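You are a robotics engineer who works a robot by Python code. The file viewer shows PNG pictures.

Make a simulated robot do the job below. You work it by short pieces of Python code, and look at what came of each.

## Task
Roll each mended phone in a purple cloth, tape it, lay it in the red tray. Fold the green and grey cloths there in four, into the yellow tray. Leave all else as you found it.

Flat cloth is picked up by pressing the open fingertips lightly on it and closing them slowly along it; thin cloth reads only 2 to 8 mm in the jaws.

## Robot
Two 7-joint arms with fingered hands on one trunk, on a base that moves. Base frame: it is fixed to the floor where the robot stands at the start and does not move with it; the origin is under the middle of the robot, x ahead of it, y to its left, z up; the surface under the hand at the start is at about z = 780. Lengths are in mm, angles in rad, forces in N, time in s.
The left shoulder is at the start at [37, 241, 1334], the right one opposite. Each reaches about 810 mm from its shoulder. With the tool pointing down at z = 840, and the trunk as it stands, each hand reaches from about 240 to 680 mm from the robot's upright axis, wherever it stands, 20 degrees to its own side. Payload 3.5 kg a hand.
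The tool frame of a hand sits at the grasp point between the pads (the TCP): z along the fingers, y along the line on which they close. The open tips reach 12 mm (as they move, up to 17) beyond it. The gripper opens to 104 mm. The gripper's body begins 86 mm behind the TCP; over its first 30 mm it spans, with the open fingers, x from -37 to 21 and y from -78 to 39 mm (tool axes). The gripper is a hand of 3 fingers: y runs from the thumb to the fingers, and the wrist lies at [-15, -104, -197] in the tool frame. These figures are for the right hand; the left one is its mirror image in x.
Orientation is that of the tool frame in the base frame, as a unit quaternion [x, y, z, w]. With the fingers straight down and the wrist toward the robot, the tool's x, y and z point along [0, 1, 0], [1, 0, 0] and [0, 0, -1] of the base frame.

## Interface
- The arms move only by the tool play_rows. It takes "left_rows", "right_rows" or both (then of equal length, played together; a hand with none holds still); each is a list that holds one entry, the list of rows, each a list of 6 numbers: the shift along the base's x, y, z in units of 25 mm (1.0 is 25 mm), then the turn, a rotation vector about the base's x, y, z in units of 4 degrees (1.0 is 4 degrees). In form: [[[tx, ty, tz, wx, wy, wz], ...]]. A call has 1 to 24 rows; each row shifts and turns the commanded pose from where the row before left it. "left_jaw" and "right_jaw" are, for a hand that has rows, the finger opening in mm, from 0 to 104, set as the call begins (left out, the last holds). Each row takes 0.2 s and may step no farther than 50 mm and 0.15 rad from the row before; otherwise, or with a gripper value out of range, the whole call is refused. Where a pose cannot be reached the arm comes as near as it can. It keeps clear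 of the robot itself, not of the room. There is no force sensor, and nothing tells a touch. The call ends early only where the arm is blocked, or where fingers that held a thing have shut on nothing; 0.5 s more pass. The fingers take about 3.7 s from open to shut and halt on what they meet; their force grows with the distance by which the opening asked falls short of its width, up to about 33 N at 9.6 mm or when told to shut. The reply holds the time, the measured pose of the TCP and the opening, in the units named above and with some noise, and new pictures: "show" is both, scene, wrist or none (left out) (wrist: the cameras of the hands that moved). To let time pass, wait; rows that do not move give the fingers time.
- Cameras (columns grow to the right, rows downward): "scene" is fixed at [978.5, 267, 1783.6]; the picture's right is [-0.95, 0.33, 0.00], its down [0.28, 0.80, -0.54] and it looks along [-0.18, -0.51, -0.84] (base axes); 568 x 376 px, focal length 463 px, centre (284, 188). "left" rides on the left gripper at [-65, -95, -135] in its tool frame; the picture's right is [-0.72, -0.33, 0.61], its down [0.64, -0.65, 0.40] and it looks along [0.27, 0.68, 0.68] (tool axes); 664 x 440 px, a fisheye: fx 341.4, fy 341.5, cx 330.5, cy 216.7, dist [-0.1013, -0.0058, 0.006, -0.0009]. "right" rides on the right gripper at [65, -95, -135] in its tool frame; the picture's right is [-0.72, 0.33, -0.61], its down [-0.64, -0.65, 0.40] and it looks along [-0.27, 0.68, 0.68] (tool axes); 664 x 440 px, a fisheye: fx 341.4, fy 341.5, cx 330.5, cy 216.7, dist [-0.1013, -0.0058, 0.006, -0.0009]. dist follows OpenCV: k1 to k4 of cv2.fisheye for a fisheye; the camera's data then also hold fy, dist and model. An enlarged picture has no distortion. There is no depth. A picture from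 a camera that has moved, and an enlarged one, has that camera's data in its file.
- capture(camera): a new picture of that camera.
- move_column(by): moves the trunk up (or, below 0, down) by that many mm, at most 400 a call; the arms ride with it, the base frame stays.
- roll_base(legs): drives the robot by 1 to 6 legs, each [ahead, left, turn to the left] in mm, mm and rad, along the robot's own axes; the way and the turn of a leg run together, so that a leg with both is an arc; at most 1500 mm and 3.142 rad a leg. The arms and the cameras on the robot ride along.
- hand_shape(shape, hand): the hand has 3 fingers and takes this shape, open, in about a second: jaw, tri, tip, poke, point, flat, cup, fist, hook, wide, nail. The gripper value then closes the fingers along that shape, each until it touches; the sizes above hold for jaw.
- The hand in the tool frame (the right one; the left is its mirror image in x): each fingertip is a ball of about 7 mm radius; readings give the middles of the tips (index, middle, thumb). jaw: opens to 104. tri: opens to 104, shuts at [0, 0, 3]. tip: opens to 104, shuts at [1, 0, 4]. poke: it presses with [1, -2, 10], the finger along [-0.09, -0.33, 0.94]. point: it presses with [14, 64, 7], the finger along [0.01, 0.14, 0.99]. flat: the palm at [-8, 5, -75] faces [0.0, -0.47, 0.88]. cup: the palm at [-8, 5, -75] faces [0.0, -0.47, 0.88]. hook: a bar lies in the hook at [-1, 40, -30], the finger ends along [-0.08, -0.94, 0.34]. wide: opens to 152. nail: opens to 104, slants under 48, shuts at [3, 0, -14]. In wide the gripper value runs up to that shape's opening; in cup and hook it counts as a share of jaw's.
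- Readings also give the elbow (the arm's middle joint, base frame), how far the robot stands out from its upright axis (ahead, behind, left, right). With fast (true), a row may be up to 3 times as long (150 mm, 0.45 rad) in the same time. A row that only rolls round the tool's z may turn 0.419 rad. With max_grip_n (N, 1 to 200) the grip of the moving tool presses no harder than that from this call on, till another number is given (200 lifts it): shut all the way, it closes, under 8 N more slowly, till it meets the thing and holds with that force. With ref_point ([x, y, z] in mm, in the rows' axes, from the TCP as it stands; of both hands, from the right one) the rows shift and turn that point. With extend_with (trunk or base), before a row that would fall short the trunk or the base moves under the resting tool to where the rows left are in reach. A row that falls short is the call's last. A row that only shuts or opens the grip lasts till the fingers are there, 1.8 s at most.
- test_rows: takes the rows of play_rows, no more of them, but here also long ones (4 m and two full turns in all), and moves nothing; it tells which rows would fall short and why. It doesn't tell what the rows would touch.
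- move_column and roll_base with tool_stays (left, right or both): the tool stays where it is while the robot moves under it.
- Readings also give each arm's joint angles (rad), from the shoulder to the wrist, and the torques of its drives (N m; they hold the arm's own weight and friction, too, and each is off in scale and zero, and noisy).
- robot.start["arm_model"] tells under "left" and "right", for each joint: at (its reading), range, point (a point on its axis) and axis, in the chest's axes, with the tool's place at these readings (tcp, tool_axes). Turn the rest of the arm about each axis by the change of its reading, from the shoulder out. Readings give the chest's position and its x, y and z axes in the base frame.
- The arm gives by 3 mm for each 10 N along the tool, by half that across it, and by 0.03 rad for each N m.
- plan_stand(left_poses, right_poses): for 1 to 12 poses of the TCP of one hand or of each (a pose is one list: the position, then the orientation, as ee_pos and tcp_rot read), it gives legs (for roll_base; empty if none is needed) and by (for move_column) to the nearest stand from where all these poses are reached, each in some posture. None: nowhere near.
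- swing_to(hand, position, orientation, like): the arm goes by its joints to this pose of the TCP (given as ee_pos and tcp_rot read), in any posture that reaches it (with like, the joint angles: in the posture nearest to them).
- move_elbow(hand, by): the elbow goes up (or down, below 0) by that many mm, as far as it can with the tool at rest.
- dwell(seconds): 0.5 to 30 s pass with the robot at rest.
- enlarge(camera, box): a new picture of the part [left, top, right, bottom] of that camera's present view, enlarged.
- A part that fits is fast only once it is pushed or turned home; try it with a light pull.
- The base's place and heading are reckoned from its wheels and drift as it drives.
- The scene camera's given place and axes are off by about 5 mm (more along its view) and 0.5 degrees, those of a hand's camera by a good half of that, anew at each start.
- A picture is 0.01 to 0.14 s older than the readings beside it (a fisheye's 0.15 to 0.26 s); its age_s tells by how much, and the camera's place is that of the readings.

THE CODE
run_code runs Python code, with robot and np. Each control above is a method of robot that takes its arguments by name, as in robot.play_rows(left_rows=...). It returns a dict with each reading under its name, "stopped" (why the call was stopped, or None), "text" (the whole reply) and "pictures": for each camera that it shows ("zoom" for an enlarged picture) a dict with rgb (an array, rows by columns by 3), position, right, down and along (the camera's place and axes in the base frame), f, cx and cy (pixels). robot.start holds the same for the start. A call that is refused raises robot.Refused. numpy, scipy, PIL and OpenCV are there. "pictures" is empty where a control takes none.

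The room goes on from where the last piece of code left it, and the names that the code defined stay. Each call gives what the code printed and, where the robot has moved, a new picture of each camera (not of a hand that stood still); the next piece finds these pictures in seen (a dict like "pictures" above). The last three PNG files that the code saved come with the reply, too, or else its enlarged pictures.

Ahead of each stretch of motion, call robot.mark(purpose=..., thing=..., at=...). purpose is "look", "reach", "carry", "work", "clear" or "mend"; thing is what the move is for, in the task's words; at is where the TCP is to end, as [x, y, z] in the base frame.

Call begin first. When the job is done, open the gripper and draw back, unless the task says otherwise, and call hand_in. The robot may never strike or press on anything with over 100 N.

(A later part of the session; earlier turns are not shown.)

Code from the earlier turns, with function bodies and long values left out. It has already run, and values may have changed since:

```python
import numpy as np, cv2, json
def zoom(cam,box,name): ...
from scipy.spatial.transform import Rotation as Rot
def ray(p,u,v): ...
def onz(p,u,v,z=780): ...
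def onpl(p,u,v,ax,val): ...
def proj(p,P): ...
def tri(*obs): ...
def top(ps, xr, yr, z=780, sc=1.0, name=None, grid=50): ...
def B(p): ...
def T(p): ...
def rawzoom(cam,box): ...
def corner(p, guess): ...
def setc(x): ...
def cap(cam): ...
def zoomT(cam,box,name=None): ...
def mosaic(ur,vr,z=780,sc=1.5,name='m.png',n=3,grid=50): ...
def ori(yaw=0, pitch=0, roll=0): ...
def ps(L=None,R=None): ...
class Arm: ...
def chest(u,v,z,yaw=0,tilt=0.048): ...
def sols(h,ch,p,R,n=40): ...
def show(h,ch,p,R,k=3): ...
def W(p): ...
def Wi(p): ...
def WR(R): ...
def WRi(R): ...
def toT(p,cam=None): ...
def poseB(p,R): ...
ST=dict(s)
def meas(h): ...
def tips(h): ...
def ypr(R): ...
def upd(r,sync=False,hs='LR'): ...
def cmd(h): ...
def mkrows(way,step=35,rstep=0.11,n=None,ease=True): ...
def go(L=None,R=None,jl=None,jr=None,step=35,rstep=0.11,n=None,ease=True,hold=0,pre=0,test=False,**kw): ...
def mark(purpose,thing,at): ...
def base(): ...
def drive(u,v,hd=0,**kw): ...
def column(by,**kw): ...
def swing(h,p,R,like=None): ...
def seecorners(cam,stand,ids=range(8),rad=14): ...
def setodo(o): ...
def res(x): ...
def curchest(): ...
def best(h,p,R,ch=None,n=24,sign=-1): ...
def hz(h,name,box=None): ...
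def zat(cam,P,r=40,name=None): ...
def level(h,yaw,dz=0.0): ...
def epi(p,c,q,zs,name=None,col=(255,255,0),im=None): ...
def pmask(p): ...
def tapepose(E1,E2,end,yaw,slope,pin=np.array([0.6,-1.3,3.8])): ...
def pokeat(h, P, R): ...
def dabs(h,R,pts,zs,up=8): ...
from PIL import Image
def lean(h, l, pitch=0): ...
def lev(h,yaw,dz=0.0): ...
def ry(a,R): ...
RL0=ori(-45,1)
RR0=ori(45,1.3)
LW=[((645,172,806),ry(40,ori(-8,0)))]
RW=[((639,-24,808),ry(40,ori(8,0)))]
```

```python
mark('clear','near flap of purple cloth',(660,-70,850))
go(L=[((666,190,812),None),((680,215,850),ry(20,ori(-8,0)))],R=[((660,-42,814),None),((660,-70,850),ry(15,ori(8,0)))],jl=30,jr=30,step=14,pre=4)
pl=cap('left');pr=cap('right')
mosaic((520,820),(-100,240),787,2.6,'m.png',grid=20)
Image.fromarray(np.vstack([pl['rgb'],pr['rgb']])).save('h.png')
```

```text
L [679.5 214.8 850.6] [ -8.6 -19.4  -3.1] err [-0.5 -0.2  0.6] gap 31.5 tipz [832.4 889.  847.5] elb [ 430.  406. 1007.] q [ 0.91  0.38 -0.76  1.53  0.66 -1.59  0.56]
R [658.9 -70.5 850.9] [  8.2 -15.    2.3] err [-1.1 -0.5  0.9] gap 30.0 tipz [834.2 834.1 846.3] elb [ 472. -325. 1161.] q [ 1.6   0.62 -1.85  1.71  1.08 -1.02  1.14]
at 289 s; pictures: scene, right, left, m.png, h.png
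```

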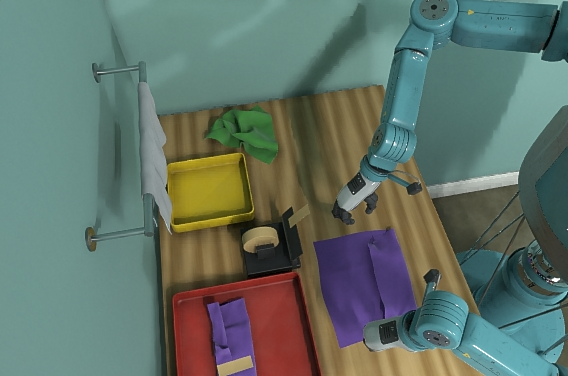

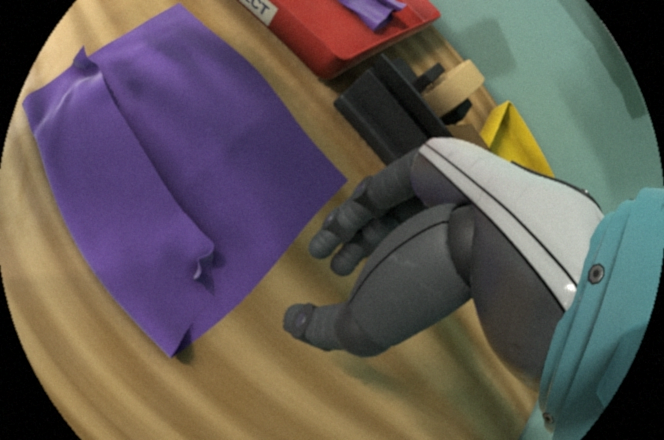

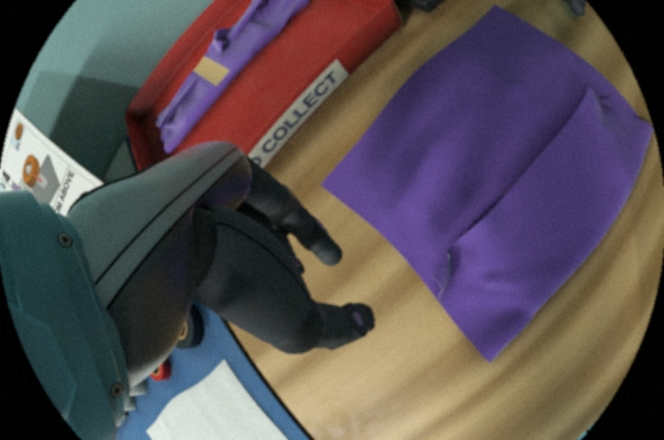

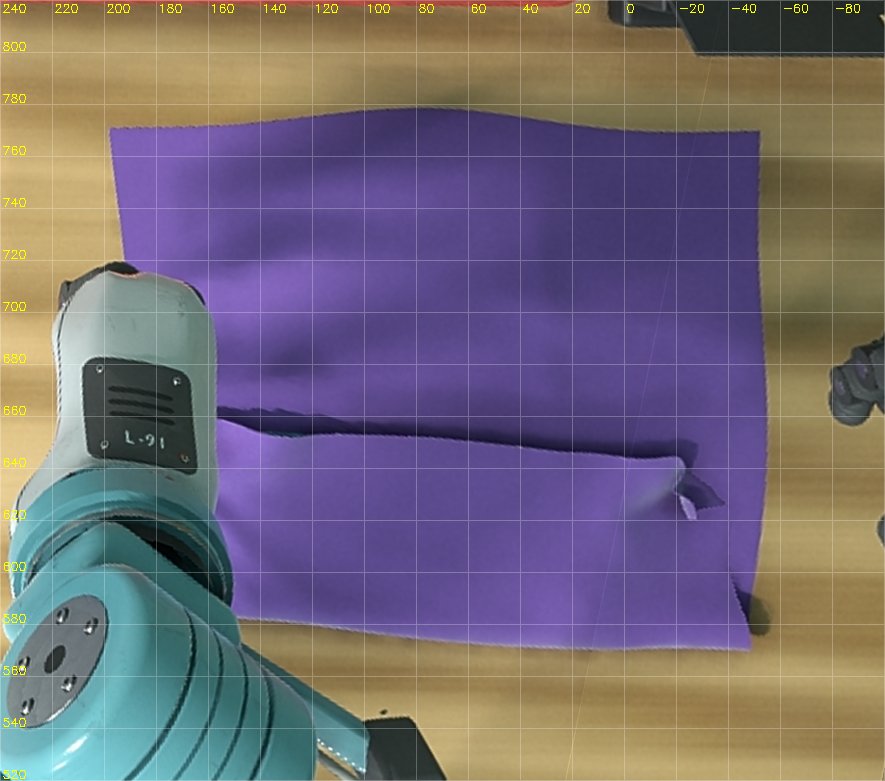

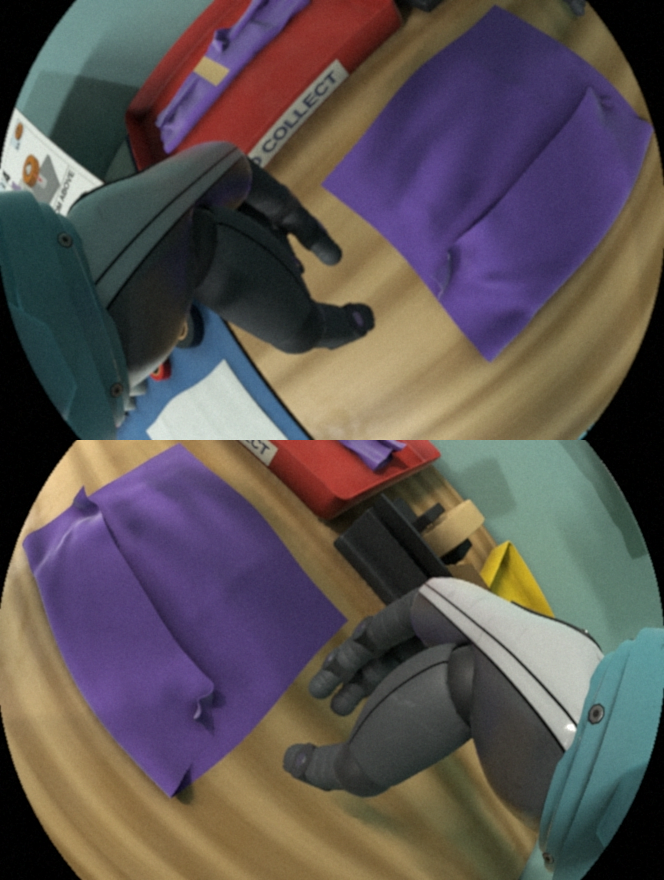

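```python
a=zoomT('left',[400,60,664,380]);b=zoomT('right',[0,30,330,380])
A1=top([a],(550,700),(-60,210),789,3.3,'l.png',10);A2=top([b],(550,700),(-60,210),789,3.3,'r.png',10)
z=zat('scene',(620,72,789),95); top([z],(550,700),(-60,210),789,3.3,'t.png',10);
```

```text
at 289 s; pictures: l.png, r.png, t.png
```

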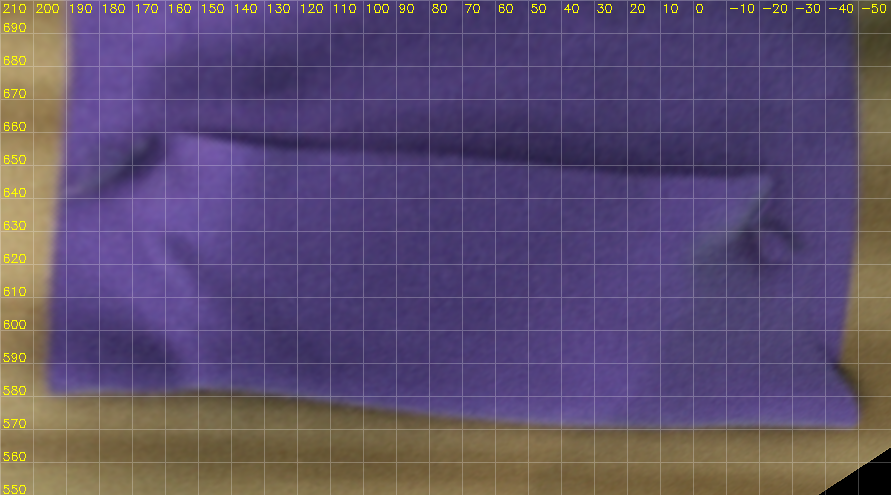

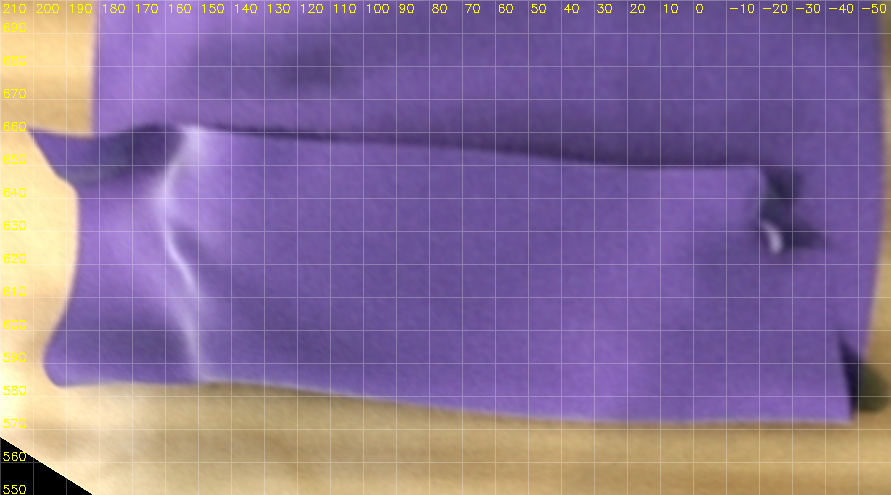

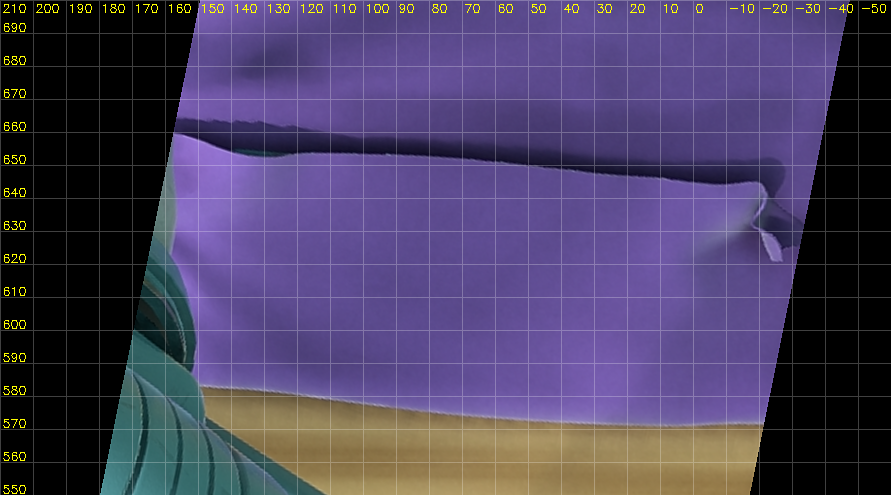

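```python
upd(robot.hand_shape(shape='jaw',hand='left'),hs='L')
mark('reach','teal phone under the flap',(616,104,792))
RW=[((590,-70,860),ori(-2,15)),((520,-10,872),ori(-5,42)),((520,10,872),ori(-5,50))]
LW=[((635,130,845),ori(-5,-4)),((616,105,815),ori(-5,0.5)),((616,104,800),ori(-5,0.5))]
if go(L=LW,R=RW,test=True):
    go(L=LW,R=RW,jl=88,jr=32)
    print(ST['left_fingertips']); print(tips('L').round(1))
    hz('L','l.png',[220,120,500,420])
    s=cap('scene');Image.fromarray(s['rgb']).resize((1136,752)).save('s.png')
```

```text
L [679.4 214.5 850.5] [ -8.7 -19.5  -3.1] err [-0.6 -0.5  0.5] gap 94.5 tipz [822.  819.4 861.2] elb [ 431.  405. 1007.] q [ 0.91  0.38 -0.76  1.52  0.66 -1.59  0.56]
13 rows: right hand would fall short: row 10, 11, 12, 13 (row 10: the arm would meet the robot's body; short by 16.0 mm and 0.07 rad; the last pose is in reach with the trunk moved by 50.0 mm; with extend_with the robot looks for a place from which the rows are in reach)
at 290 s; pictures: scene, left
```

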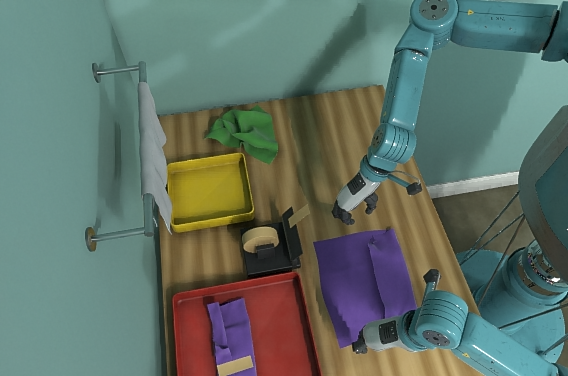

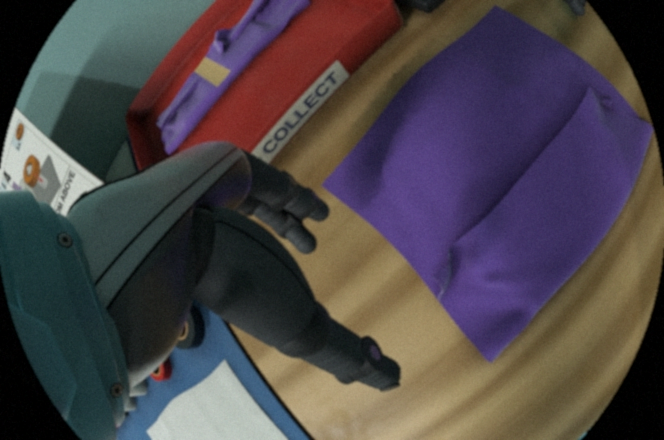

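```python
RW=[((625,-70,860),ori(-2,15)),((585,-55,865),ori(-5,40)),((575,-45,865),ori(-5,48))]
print(go(L=LW,R=RW,test=True))
print(go(R=RW+[((578,45,850),ori(-5,50)),((610,47,823),ori(-5,50)),((630,47,842),ori(0,0)),((640,47,830),ori(0,-38))],test=True))
print(go(L=LW+[((618,104,792),None),((630,104,815),ori(-5,-40)),((665,130,870),ori(-5,-35))],test=True))
```

```text
12 rows: every row is in reach
True
30 rows: every row is in reach
True
15 rows: every row is in reach
True
at 291 s; pictures: scene, left
```

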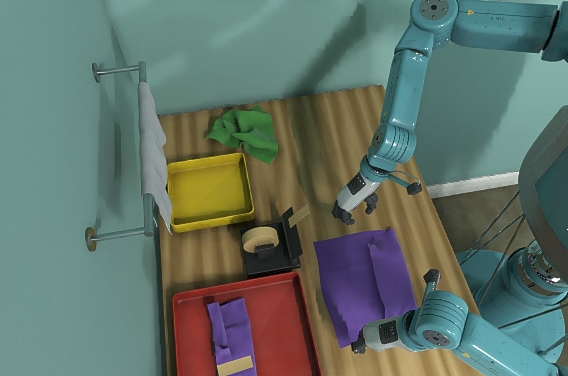

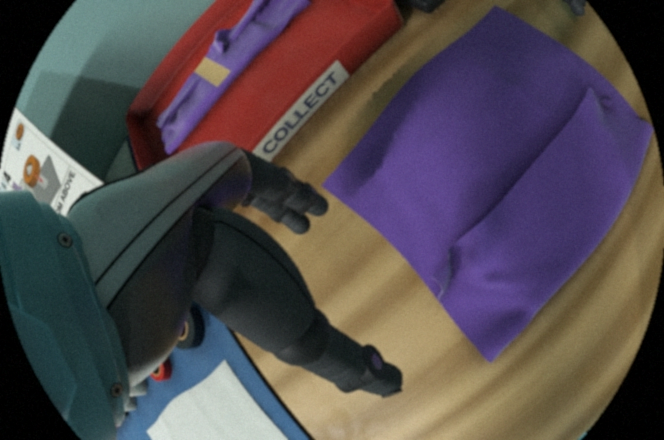

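```python
go(L=LW,R=RW,jl=88,jr=32)
print(ST['left_fingertips']); print(tips('L').round(1))
hz('L','l.png',[220,120,500,420])
zat('right',(616,104,795),70,'r.png')
```

```text
L [615.7 103.5 800. ] [-4.9  0.5 -0.1] err [-0.3 -0.5  0. ] gap 87.6 tipz [789.5 789.4 789.1] elb [380. 370. 950.] q [ 0.68  0.28 -1.05  1.82  0.07 -1.47  1.  ]
R [573.  -45.6 864.9] [-4.9 47.8 -0.4] err [-2.  -0.6 -0.1] gap 32.1 tipz [872.8 871.7 838.2] elb [ 420. -297. 1014.] q [ 1.03  0.52 -2.04  2.11 -0.75 -1.93  1.88]
[[-5.4, 50.9, 4.0], [10.1, 50.8, 4.0], [-0.1, -52.3, 3.4]]
[[666.   93.8 796.5]
 [667.2 109.2 796.4]
 [563.6 107.8 796.1]]
at 294 s; pictures: scene, right, left, l.png, r.png
```

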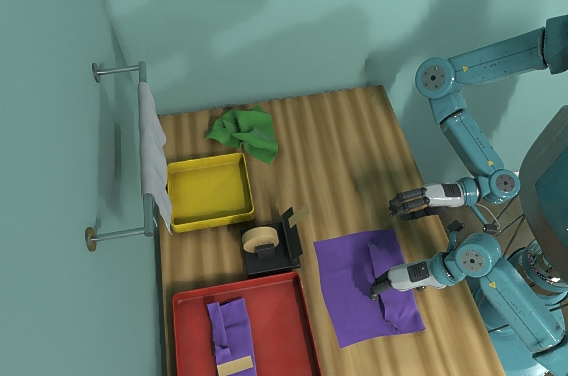

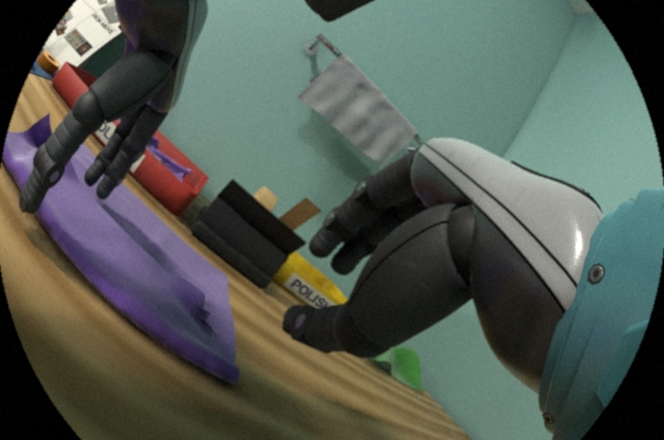

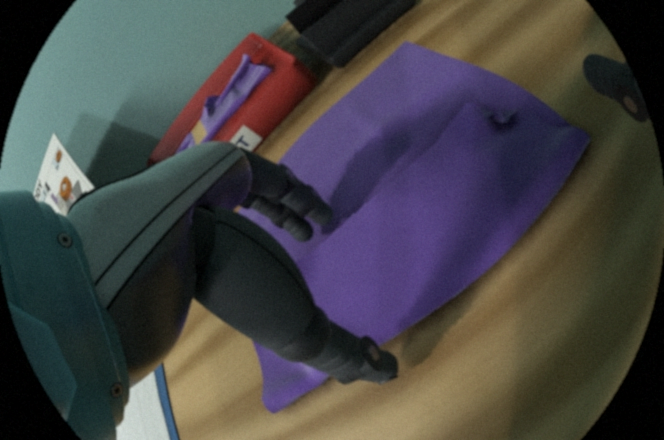

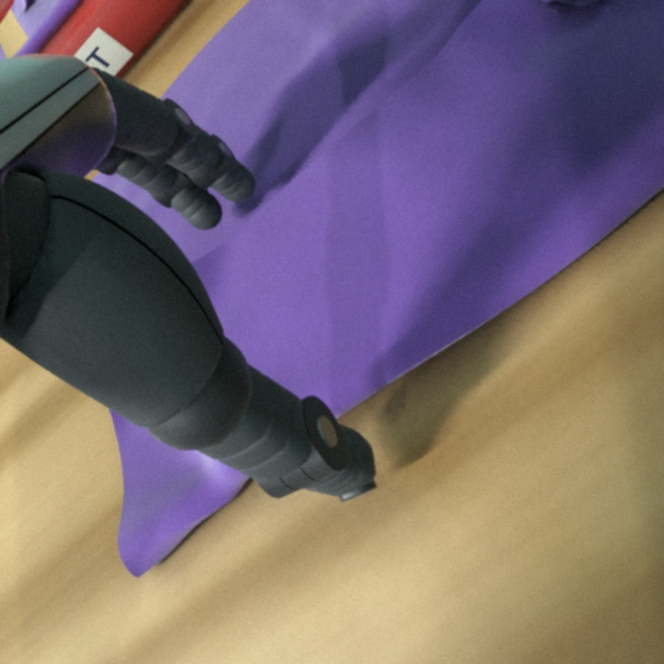

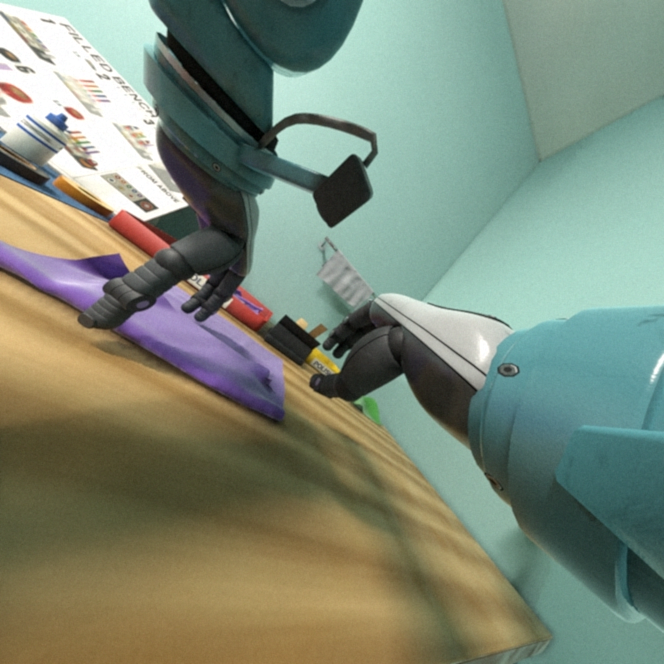

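```python
go(L=[((616,104,792.0),level('L',-5))],n=2)
go(L=[((617,104,792.0),None)],jl=0,n=3,hold=3,max_grip_n=20)
print(ST['left_fingertips']); tp=tips('L'); print(tp.round(1))
PL0,RL0=cmd('L'); FP=(tp[0]+tp[1])/2+(PL0-meas('L')[0]); AX=Rot.from_euler('z',-5,degrees=True).apply([0,1,0])
def tilt(a,P0,R0,F,ax=AX):
    Q=Rot.from_rotvec(ax*np.radians(a)).as_matrix(); return F+Q@(P0-F),Q@R0
if 58<ST['left_finger_gap']<74:
    mark('work','teal phone in the cloth',tilt(42,PL0,RL0,FP)[0])
    go(L=[tilt(a,PL0,RL0,FP) for a in (7,14,20)],rstep=0.07)
    print(ST['left_fingertips'])
hz('L','l.png',[220,120,500,420])
zoomT('right',[0,60,280,400],'r.png')
```

```text
L [616.  103.6 791.9] [-4.9  0.5 -0.1] err [-0.  -0.4 -0.1] gap 87.6 tipz [781.4 781.3 781. ] elb [377. 370. 948.] q [ 0.67  0.28 -1.06  1.8   0.06 -1.45  1.01]
L [615.8 103.5 792.2] [-5.   0.7 -0.1] err [-1.2 -0.5  0.2] gap 64.5 tipz [781.7 782.  781.8] elb [377. 370. 948.] q [ 0.67  0.28 -1.06  1.8   0.05 -1.45  1.01]
[[-5.7, 35.2, 3.9], [11.7, 35.0, 3.6], [-0.3, -44.4, 2.9]]
[[650.4  94.7 788.7]
 [651.7 112.1 789. ]
 [571.6 107.1 788.8]]
L [619.4 103.  803.6] [ -4.8 -19.6   0.3] err [-0.9 -0.7 -0.2] gap 64.5 tipz [781.  781.5 809.4] elb [417. 335. 973.] q [ 0.82  0.16 -0.93  1.55  0.41 -1.64  0.83]
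[[-5.1, 34.4, 4.3], [11.7, 35.0, 3.6], [-0.2, -44.0, 2.1]]
at 299 s; pictures: scene, left, l.png, r.png
```

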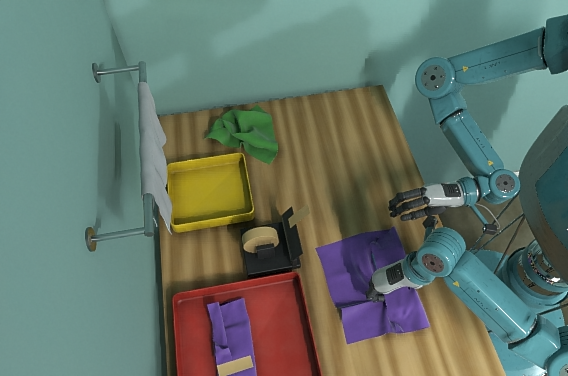

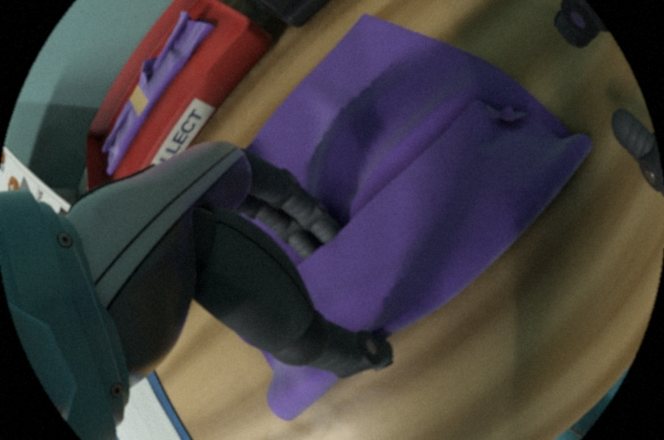

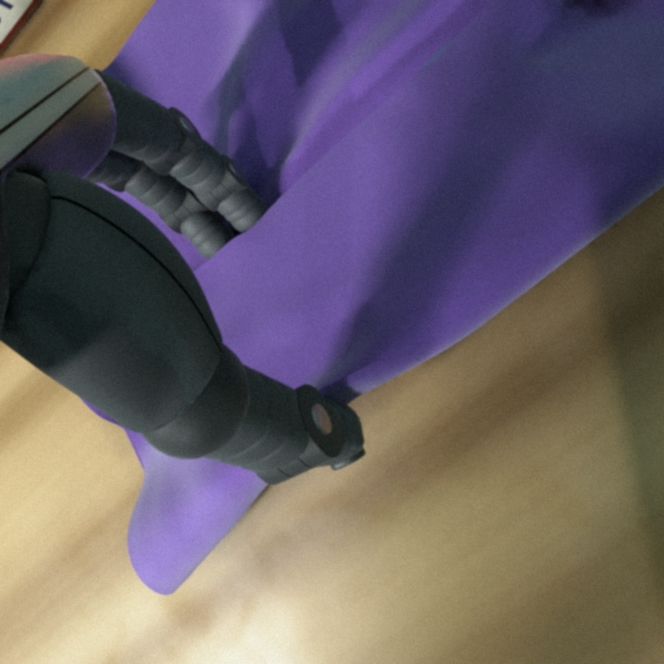

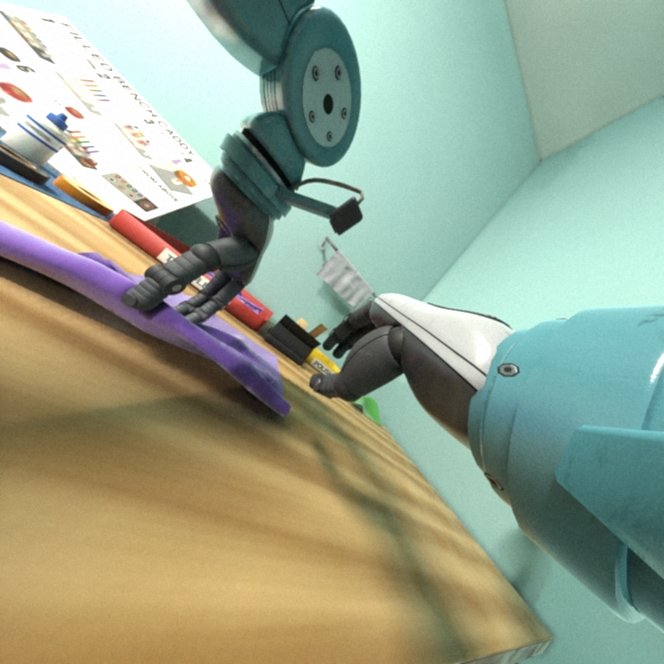

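```python
LW=[tilt(a,PL0,RL0,FP) for a in (28,35,42)]
RR1=ori(-5,48); zt=RR1[:,2]
# phone frame from the left grip
Q=Rot.from_rotvec(AX*np.radians(42)).as_matrix(); e=Rot.from_euler('z',-5,degrees=True).apply([1,0,0])
def onphone(d,s,h=-3.0): return FP+Q@(-e*d+AX*s+np.array([0,0,h]))
PP=onphone(56,-57); print(PP, onphone(73,-57))
RW=[((575,-30,862),RR1),((577,0,858),RR1),(PP-zt*46+[0,-18,0],RR1)]
if go(L=LW,R=RW,test=True):
    go(L=LW,R=RW,rstep=0.07,step=25)
    print(ST['left_fingertips'])
    hz('L','l.png',[220,120,500,420]); zoomT('right',[100,60,420,380],'r.png'); zat('scene',(620,60,810),100,'z.png')
```

```text
[603.8429  50.9271 823.8934] [591.2575  52.0282 835.2686]
5 rows: every row is in reach
L [627.  102.5 814.8] [ -5.1 -41.5  -0.3] err [-1.2 -0.5  0.1] gap 64.5 tipz [781.8 781.9 835.4] elb [ 461.  288. 1025.] q [ 1.04 -0.   -0.89  1.03  0.71 -1.74  0.65]
R [568.5  35.3 855. ] [-4.9 47.8 -0.4] err [-1.3 -0.6  0.3] gap 32.1 tipz [862.9 861.8 828.3] elb [ 375. -236.  950.] q [ 0.72  0.31 -1.72  1.92 -0.92 -1.79  1.64]
[[-5.1, 34.4, 4.3], [11.7, 35.0, 3.6], [-0.2, -44.0, 2.1]]
at 301 s; pictures: scene, right, left, l.png, r.png, z.png
```

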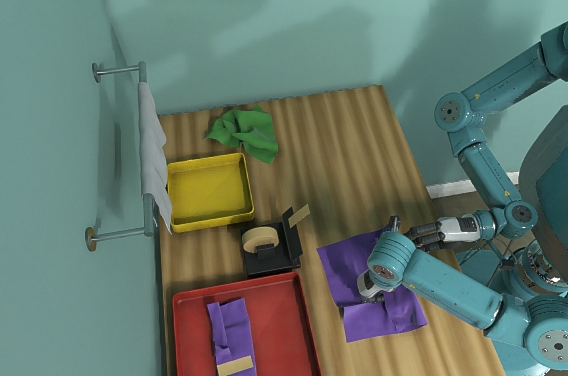

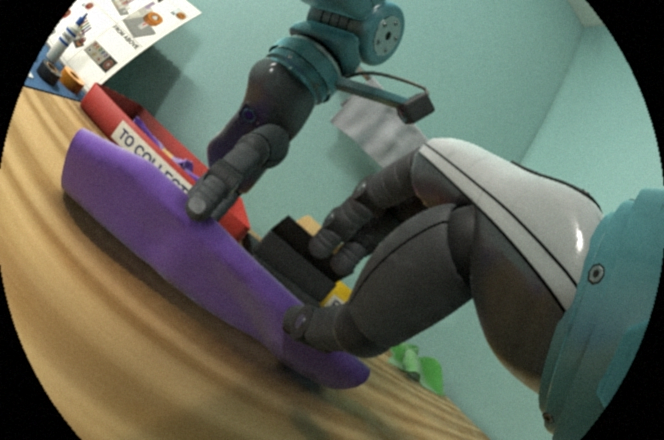

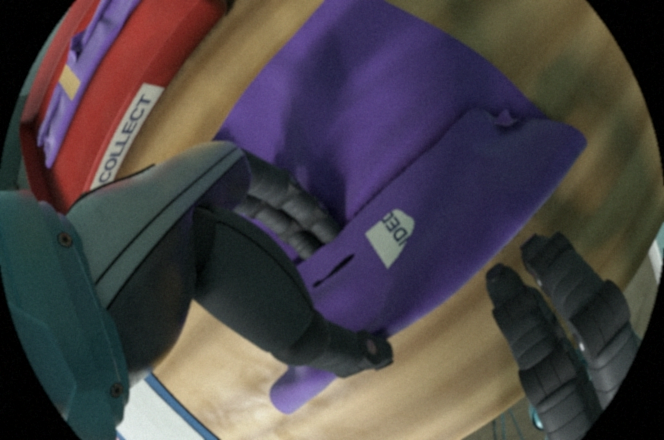

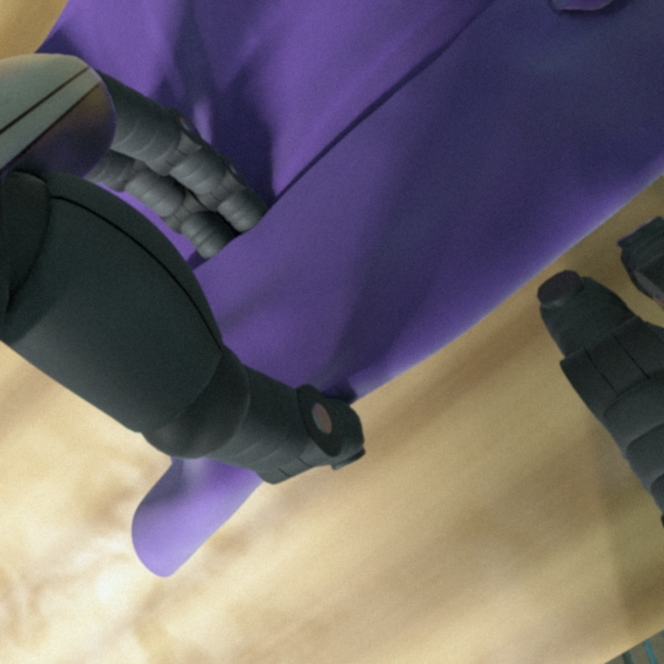

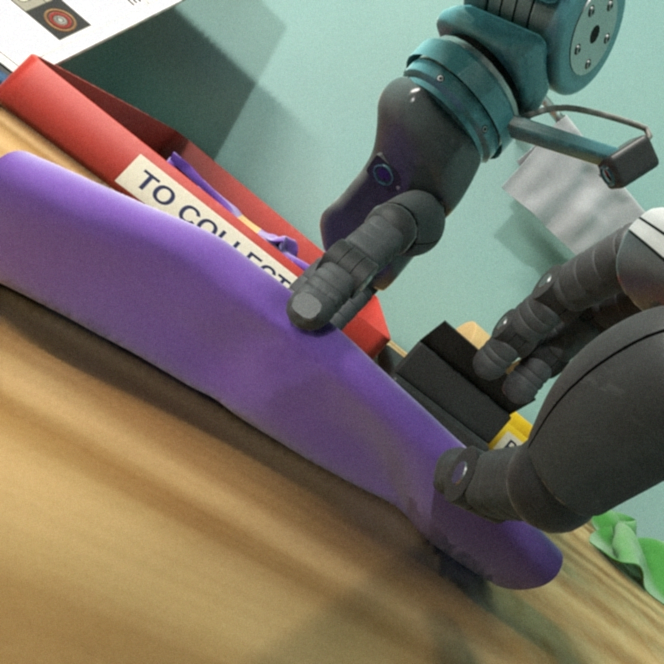

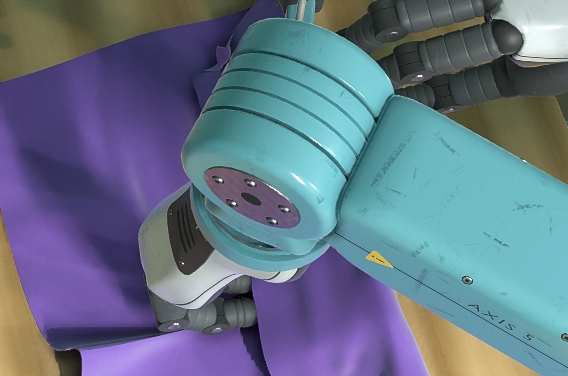

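```python
def overlay(p,lines,name,col=(255,255,0)):
    im=p['rgb'].copy()
    for ln in lines:
        ln=np.array(ln,float); pts=np.concatenate([np.linspace(ln[i],ln[i+1],12) for i in range(len(ln)-1)])
        cv2.polylines(im,[proj(p,pts).round().astype(np.int32)],False,col,1)
    Image.fromarray(im).save(name)
box=[[onphone(d,s,h) for d,s in[(6.5,35),(73.5,35),(73.5,-103),(6.5,-103),(6.5,35)]] for h in(-7,1.5)]
overlay(zoomT('left',[260,80,600,420]),box,'l.png'); overlay(zoomT('right',[60,90,400,430]),box,'r.png')
```

```text
at 301 s; pictures: l.png, r.png
```

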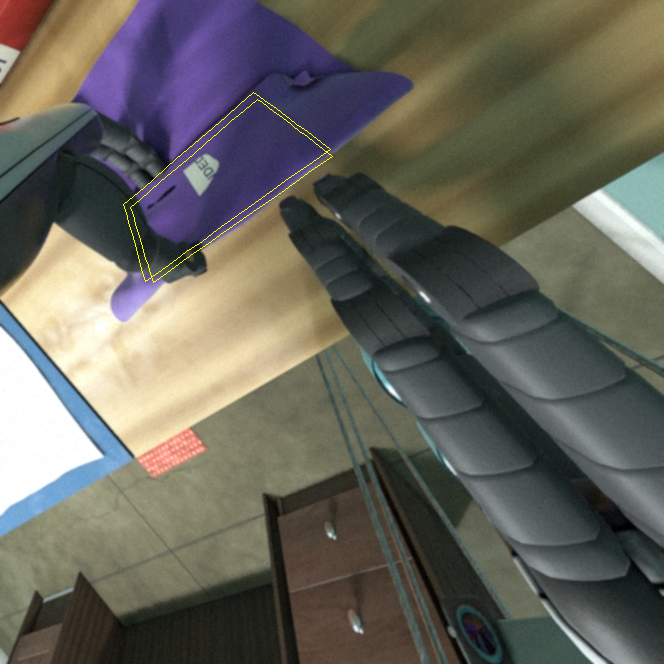

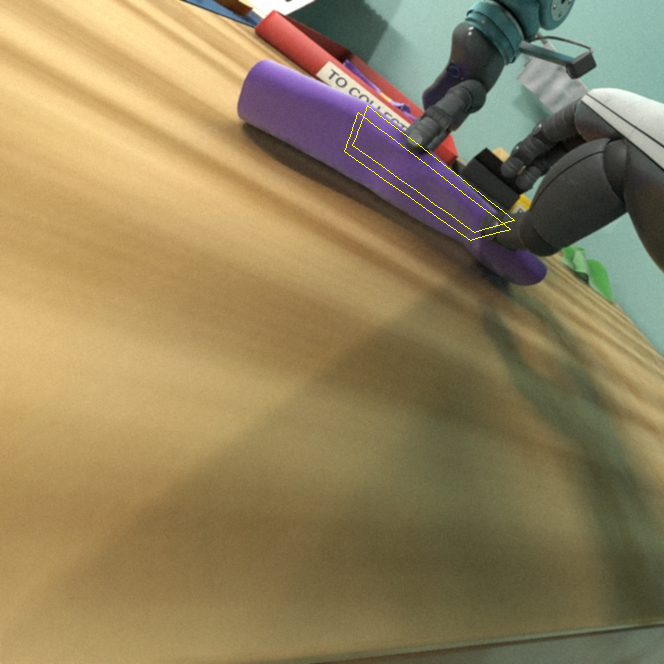

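```python
PP=onphone(56,-53,-5.0)+[1.2,0,0]
mark('reach','teal phone in the cloth',PP)
go(R=[(PP-zt*30,RR1),(PP,RR1)],step=14)
print(tips('R').round(1))
go(R=[(None,None)],jr=0,n=1,hold=5,max_grip_n=24)
print(ST['right_fingertips']); upd({},hs='L'); print(ST['left_fingertips'])
hz('L','l.png',[280,100,560,380]); zoomT('right',[170,130,430,390],'r.png')
```

```text
R [603.3  54.4 822.6] [-4.9 47.8 -0.2] err [-0.7 -0.7  0.2] gap 32.1 tipz [830.5 829.4 795.9] elb [ 369. -214.  940.] q [ 0.68  0.24 -1.63  1.69 -0.93 -1.64  1.71]
[[621.7  58.6 837.5]
 [620.7  41.9 836.4]
 [589.2  54.7 802.9]]
R [603.4  54.3 824. ] [-5.2 48.  -0.1] err [-0.6 -0.7  1.6] gap 0.0 tipz [817.4 818.1 801.6] elb [ 370. -214.  940.] q [ 0.68  0.24 -1.63  1.69 -0.93 -1.64  1.71]
[[6.9, 4.8, 4.7], [-12.2, 5.3, 4.2], [0.4, -16.0, 5.3]]
L [626.5 102.5 814. ] [ -5.3 -41.3  -0.3] err [-1.7 -0.5 -0.7] gap 64.2 tipz [781.3 781.1 834.2] elb [ 461.  289. 1023.] q [ 1.03  0.   -0.89  1.04  0.71 -1.74  0.66]
[[-6.0, 34.7, 3.7], [11.7, 35.0, 3.6], [-0.6, -44.7, 3.1]]
at 306 s; pictures: scene, right, l.png, r.png
```

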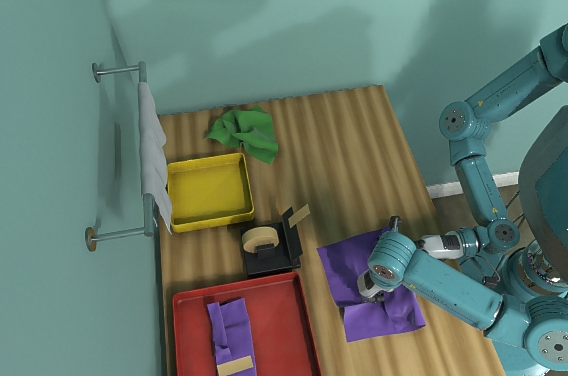

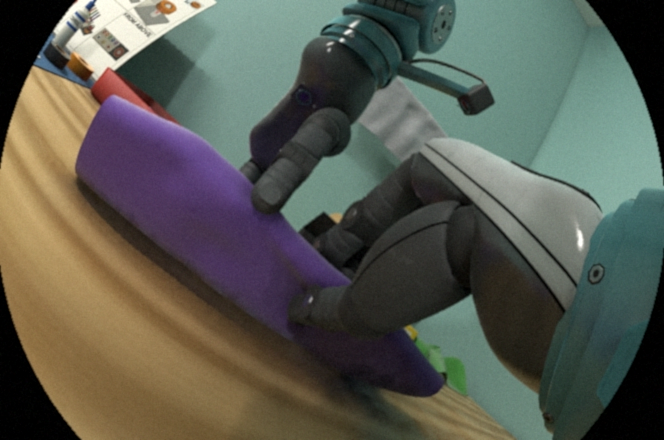

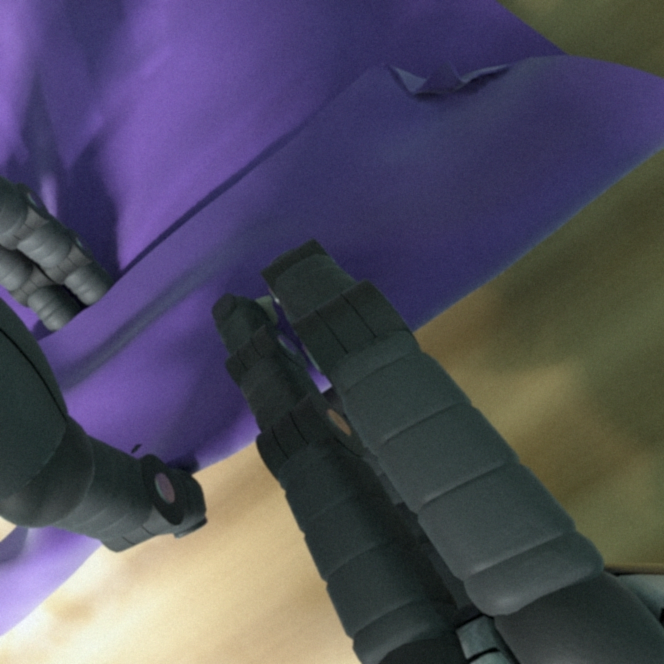

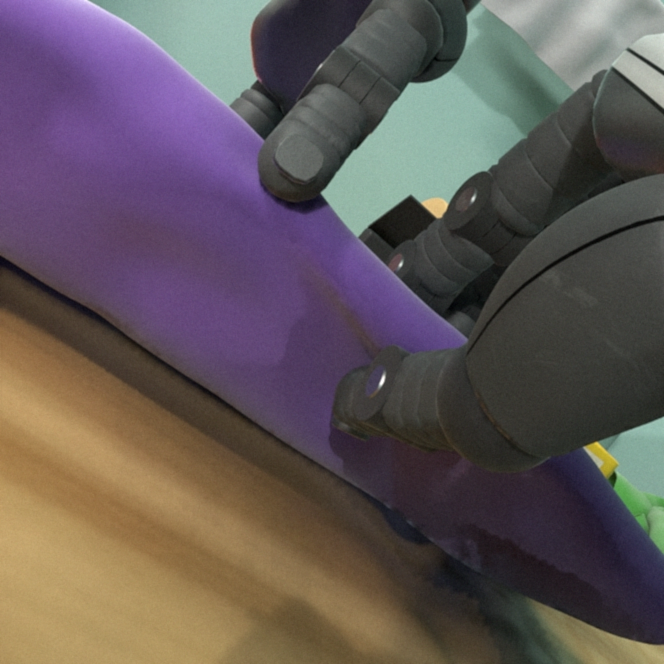

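```python
P1,R1=cmd('L'); y1,z1=R1[:,1],R1[:,2]
mark('clear','teal phone in the cloth',(660,270,890))
go(L=[(P1-6*y1-3*z1,R1)],jl=86,n=3,ease=False,pre=1)
go(L=[(P1-6*y1-30*z1,R1),(P1-6*y1-52*z1+[0,35,10],ry(-10,R1)),((670,260,885),ori(-25,-8))],step=30)
print(ST['right_fingertips']); upd({},hs='R')
zoomT('right',[60,60,420,420],'r.png'); zoomT('left',[330,30,630,330],'l.png'); zat('scene',(650,60,800),120,'z.png')
```

```text
L [625.8 101.  825.5] [ -5.4 -40.7  -0.6] err [ 0.1 -2.2  4.6] gap 85.8 tipz [781.3 779.7 849. ] elb [ 465.  296. 1029.] q [ 1.06  0.02 -0.93  1.08  0.76 -1.74  0.7 ]
L [669.  260.  885.7] [-25.1  -7.9   0.1] err [-1.   0.   0.7] gap 83.1 tipz [867.9 867.6 882.5] elb [ 402.  491. 1043.] q [ 0.94  0.71 -0.88  1.8   0.86 -1.34  0.39]
[[7.7, 4.8, 5.0], [-9.0, 6.3, 4.7], [-1.3, -16.1, 4.5]]
R [603.3  54.1 822.7] [-4.9 47.8 -0.2] err [-0.8 -1.   0.3] gap 0.0 tipz [815.9 817.2 800.8] elb [ 369. -214.  940.] q [ 0.68  0.24 -1.63  1.69 -0.93 -1.64  1.71]
at 310 s; pictures: scene, left, r.png, l.png, z.png
```

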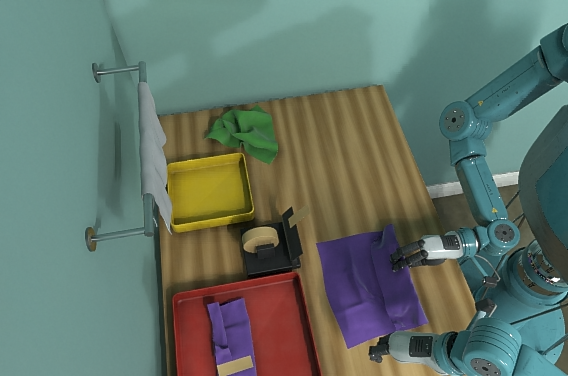

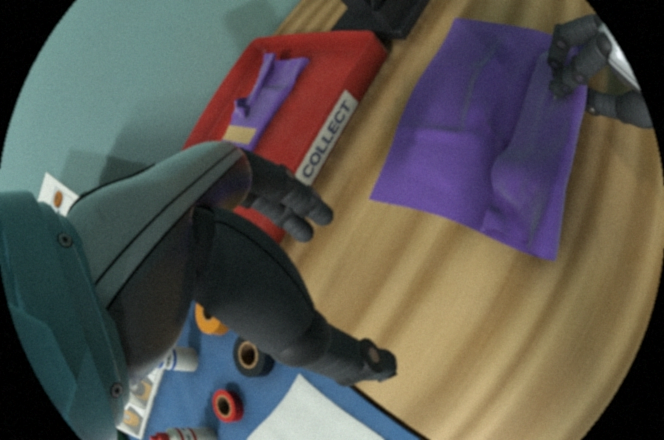

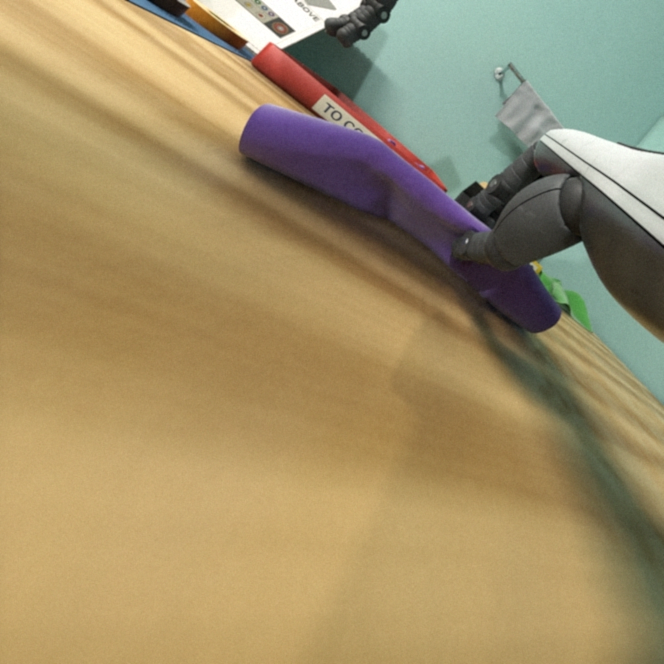

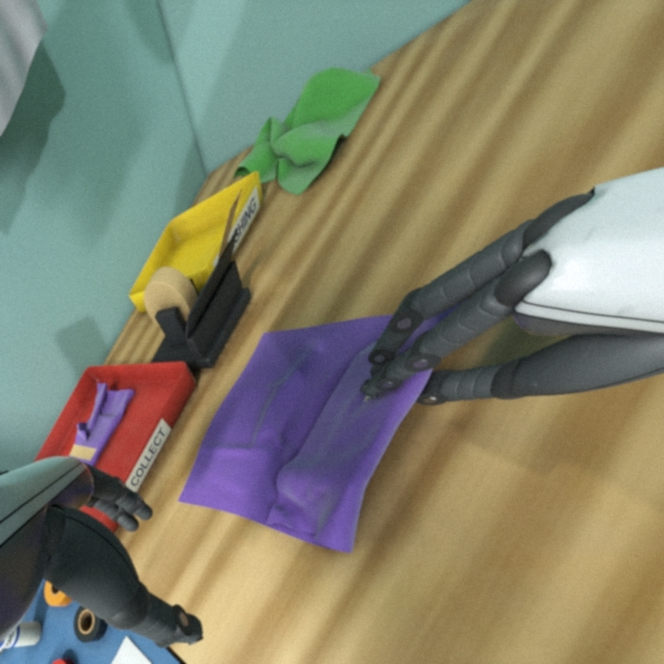

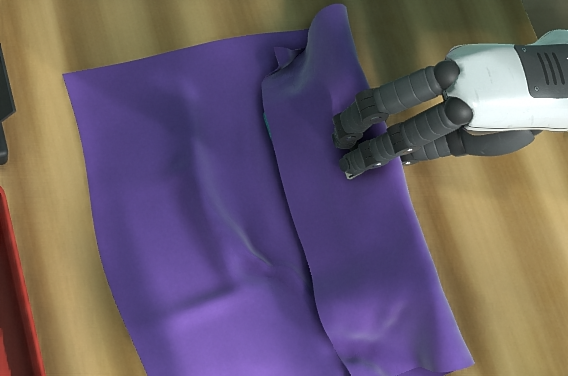

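```python
P2,R2=cmd('R'); El=np.array([0,-5.5,50.0]); E0=P2+R2@El; print(E0)
def flip(pitch,uE,yaw,dz=0.8):
    R_=ori(yaw,pitch); phi=np.radians(90-pitch); E=np.array([uE,E0[1],781.7+4.2*abs(np.cos(phi))+dz]); return E-R_@El,R_
FW=[flip(35,E0[0]-1,-4),flip(20,E0[0]-10,-2),flip(5,E0[0]-35,0),flip(-10,E0[0]-65,0),flip(-25,E0[0]-80,0),flip(-42,E0[0]-82,0)]
for p_,R_ in FW: print(p_.round(1))
T2=[((600,20,860),ori(20,-20)),((660,-28,830),ori(135,0)),((660,-28,790),ori(135,0)),((620,-22,840),ry(-15,ori(140,0))),((570,-22,808),ry(-40,ori(172,0)))]
print(go(R=FW+T2,test=True))
T2L=[((660,172,830),ori(-135,0)),((660,172,790),ori(-135,0)),((620,166,840),ry(-15,ori(-140,0))),((570,166,808),ry(-40,ori(-172,0)))]
print(go(L=T2L,test=True))
for p_,R_ in T2[2:]: best('R',p_,R_,None,16)
```

```text
[637.408   52.1108 784.8633]
[612.3  53.8 829. ]
[615.5  52.5 832.8]
[603.5  52.1 833.2]
[586.5  52.1 831.5]
[583.5  52.1 827.3]
[593.   52.1 818.8]
50 rows: every row is in reach
True
30 rows: every row is in reach
True
R (660, -28, 790) [135.  -0.   0.] (np.float64(0.47), array([ 1.29,  0.1 , -1.44,  0.5 ,  1.89, -1.53, -2.05]), array([ 493., -172., 1080.]))
R (620, -22, 840) [139.  -11.4  -9.8] (np.float64(0.52), array([ 1.12,  0.44, -1.15,  1.44,  1.48, -1.49, -1.63]), array([ 457., -275., 1050.]))
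R (570, -22, 808) [169.6 -39.5  -6.7] (np.float64(0.41), array([ 0.95,  0.47, -1.27,  1.9 ,  0.88, -1.6 , -1.75]), array([ 424., -282., 1010.]))
at 310 s; pictures: scene
```

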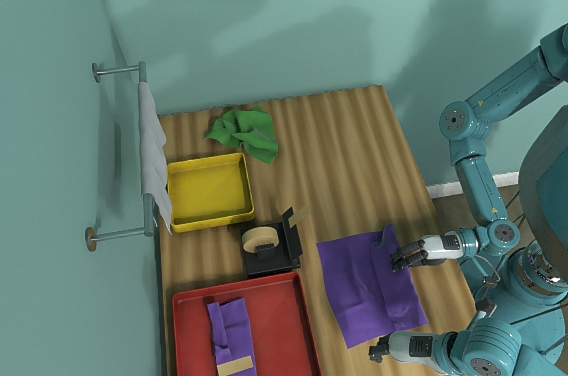

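```python
FW=[flip(35,E0[0]-3,-4),flip(20,E0[0]-20,-2),flip(5,E0[0]-55,0),flip(-10,E0[0]-80,0),flip(-25,E0[0]-87,0),flip(-42,E0[0]-88,0)]
mark('work','teal phone in the cloth',FW[-1][0])
go(R=FW,rstep=0.08,step=12)
print(ST['right_fingertips'])
zoomT('right',[100,100,400,400],'r.png'); zoomT('left',[440,20,664,300],'l.png'); mosaic((500,760),(-100,240),785,2.6,'m.png',grid=20)
```

```text
R [585.4  51.2 819.7] [  0.7 -42.4   0.4] err [-1.6 -0.9  0.9] gap 0.0 tipz [805.8 804.9 820.8] elb [ 464. -181. 1026.] q [ 1.06  0.12 -1.11  1.27  0.94 -1.72  0.96]
[[7.7, 4.8, 5.0], [-9.0, 6.3, 4.7], [-2.5, -16.6, 4.2]]
at 315 s; pictures: scene, right, r.png, l.png, m.png
```

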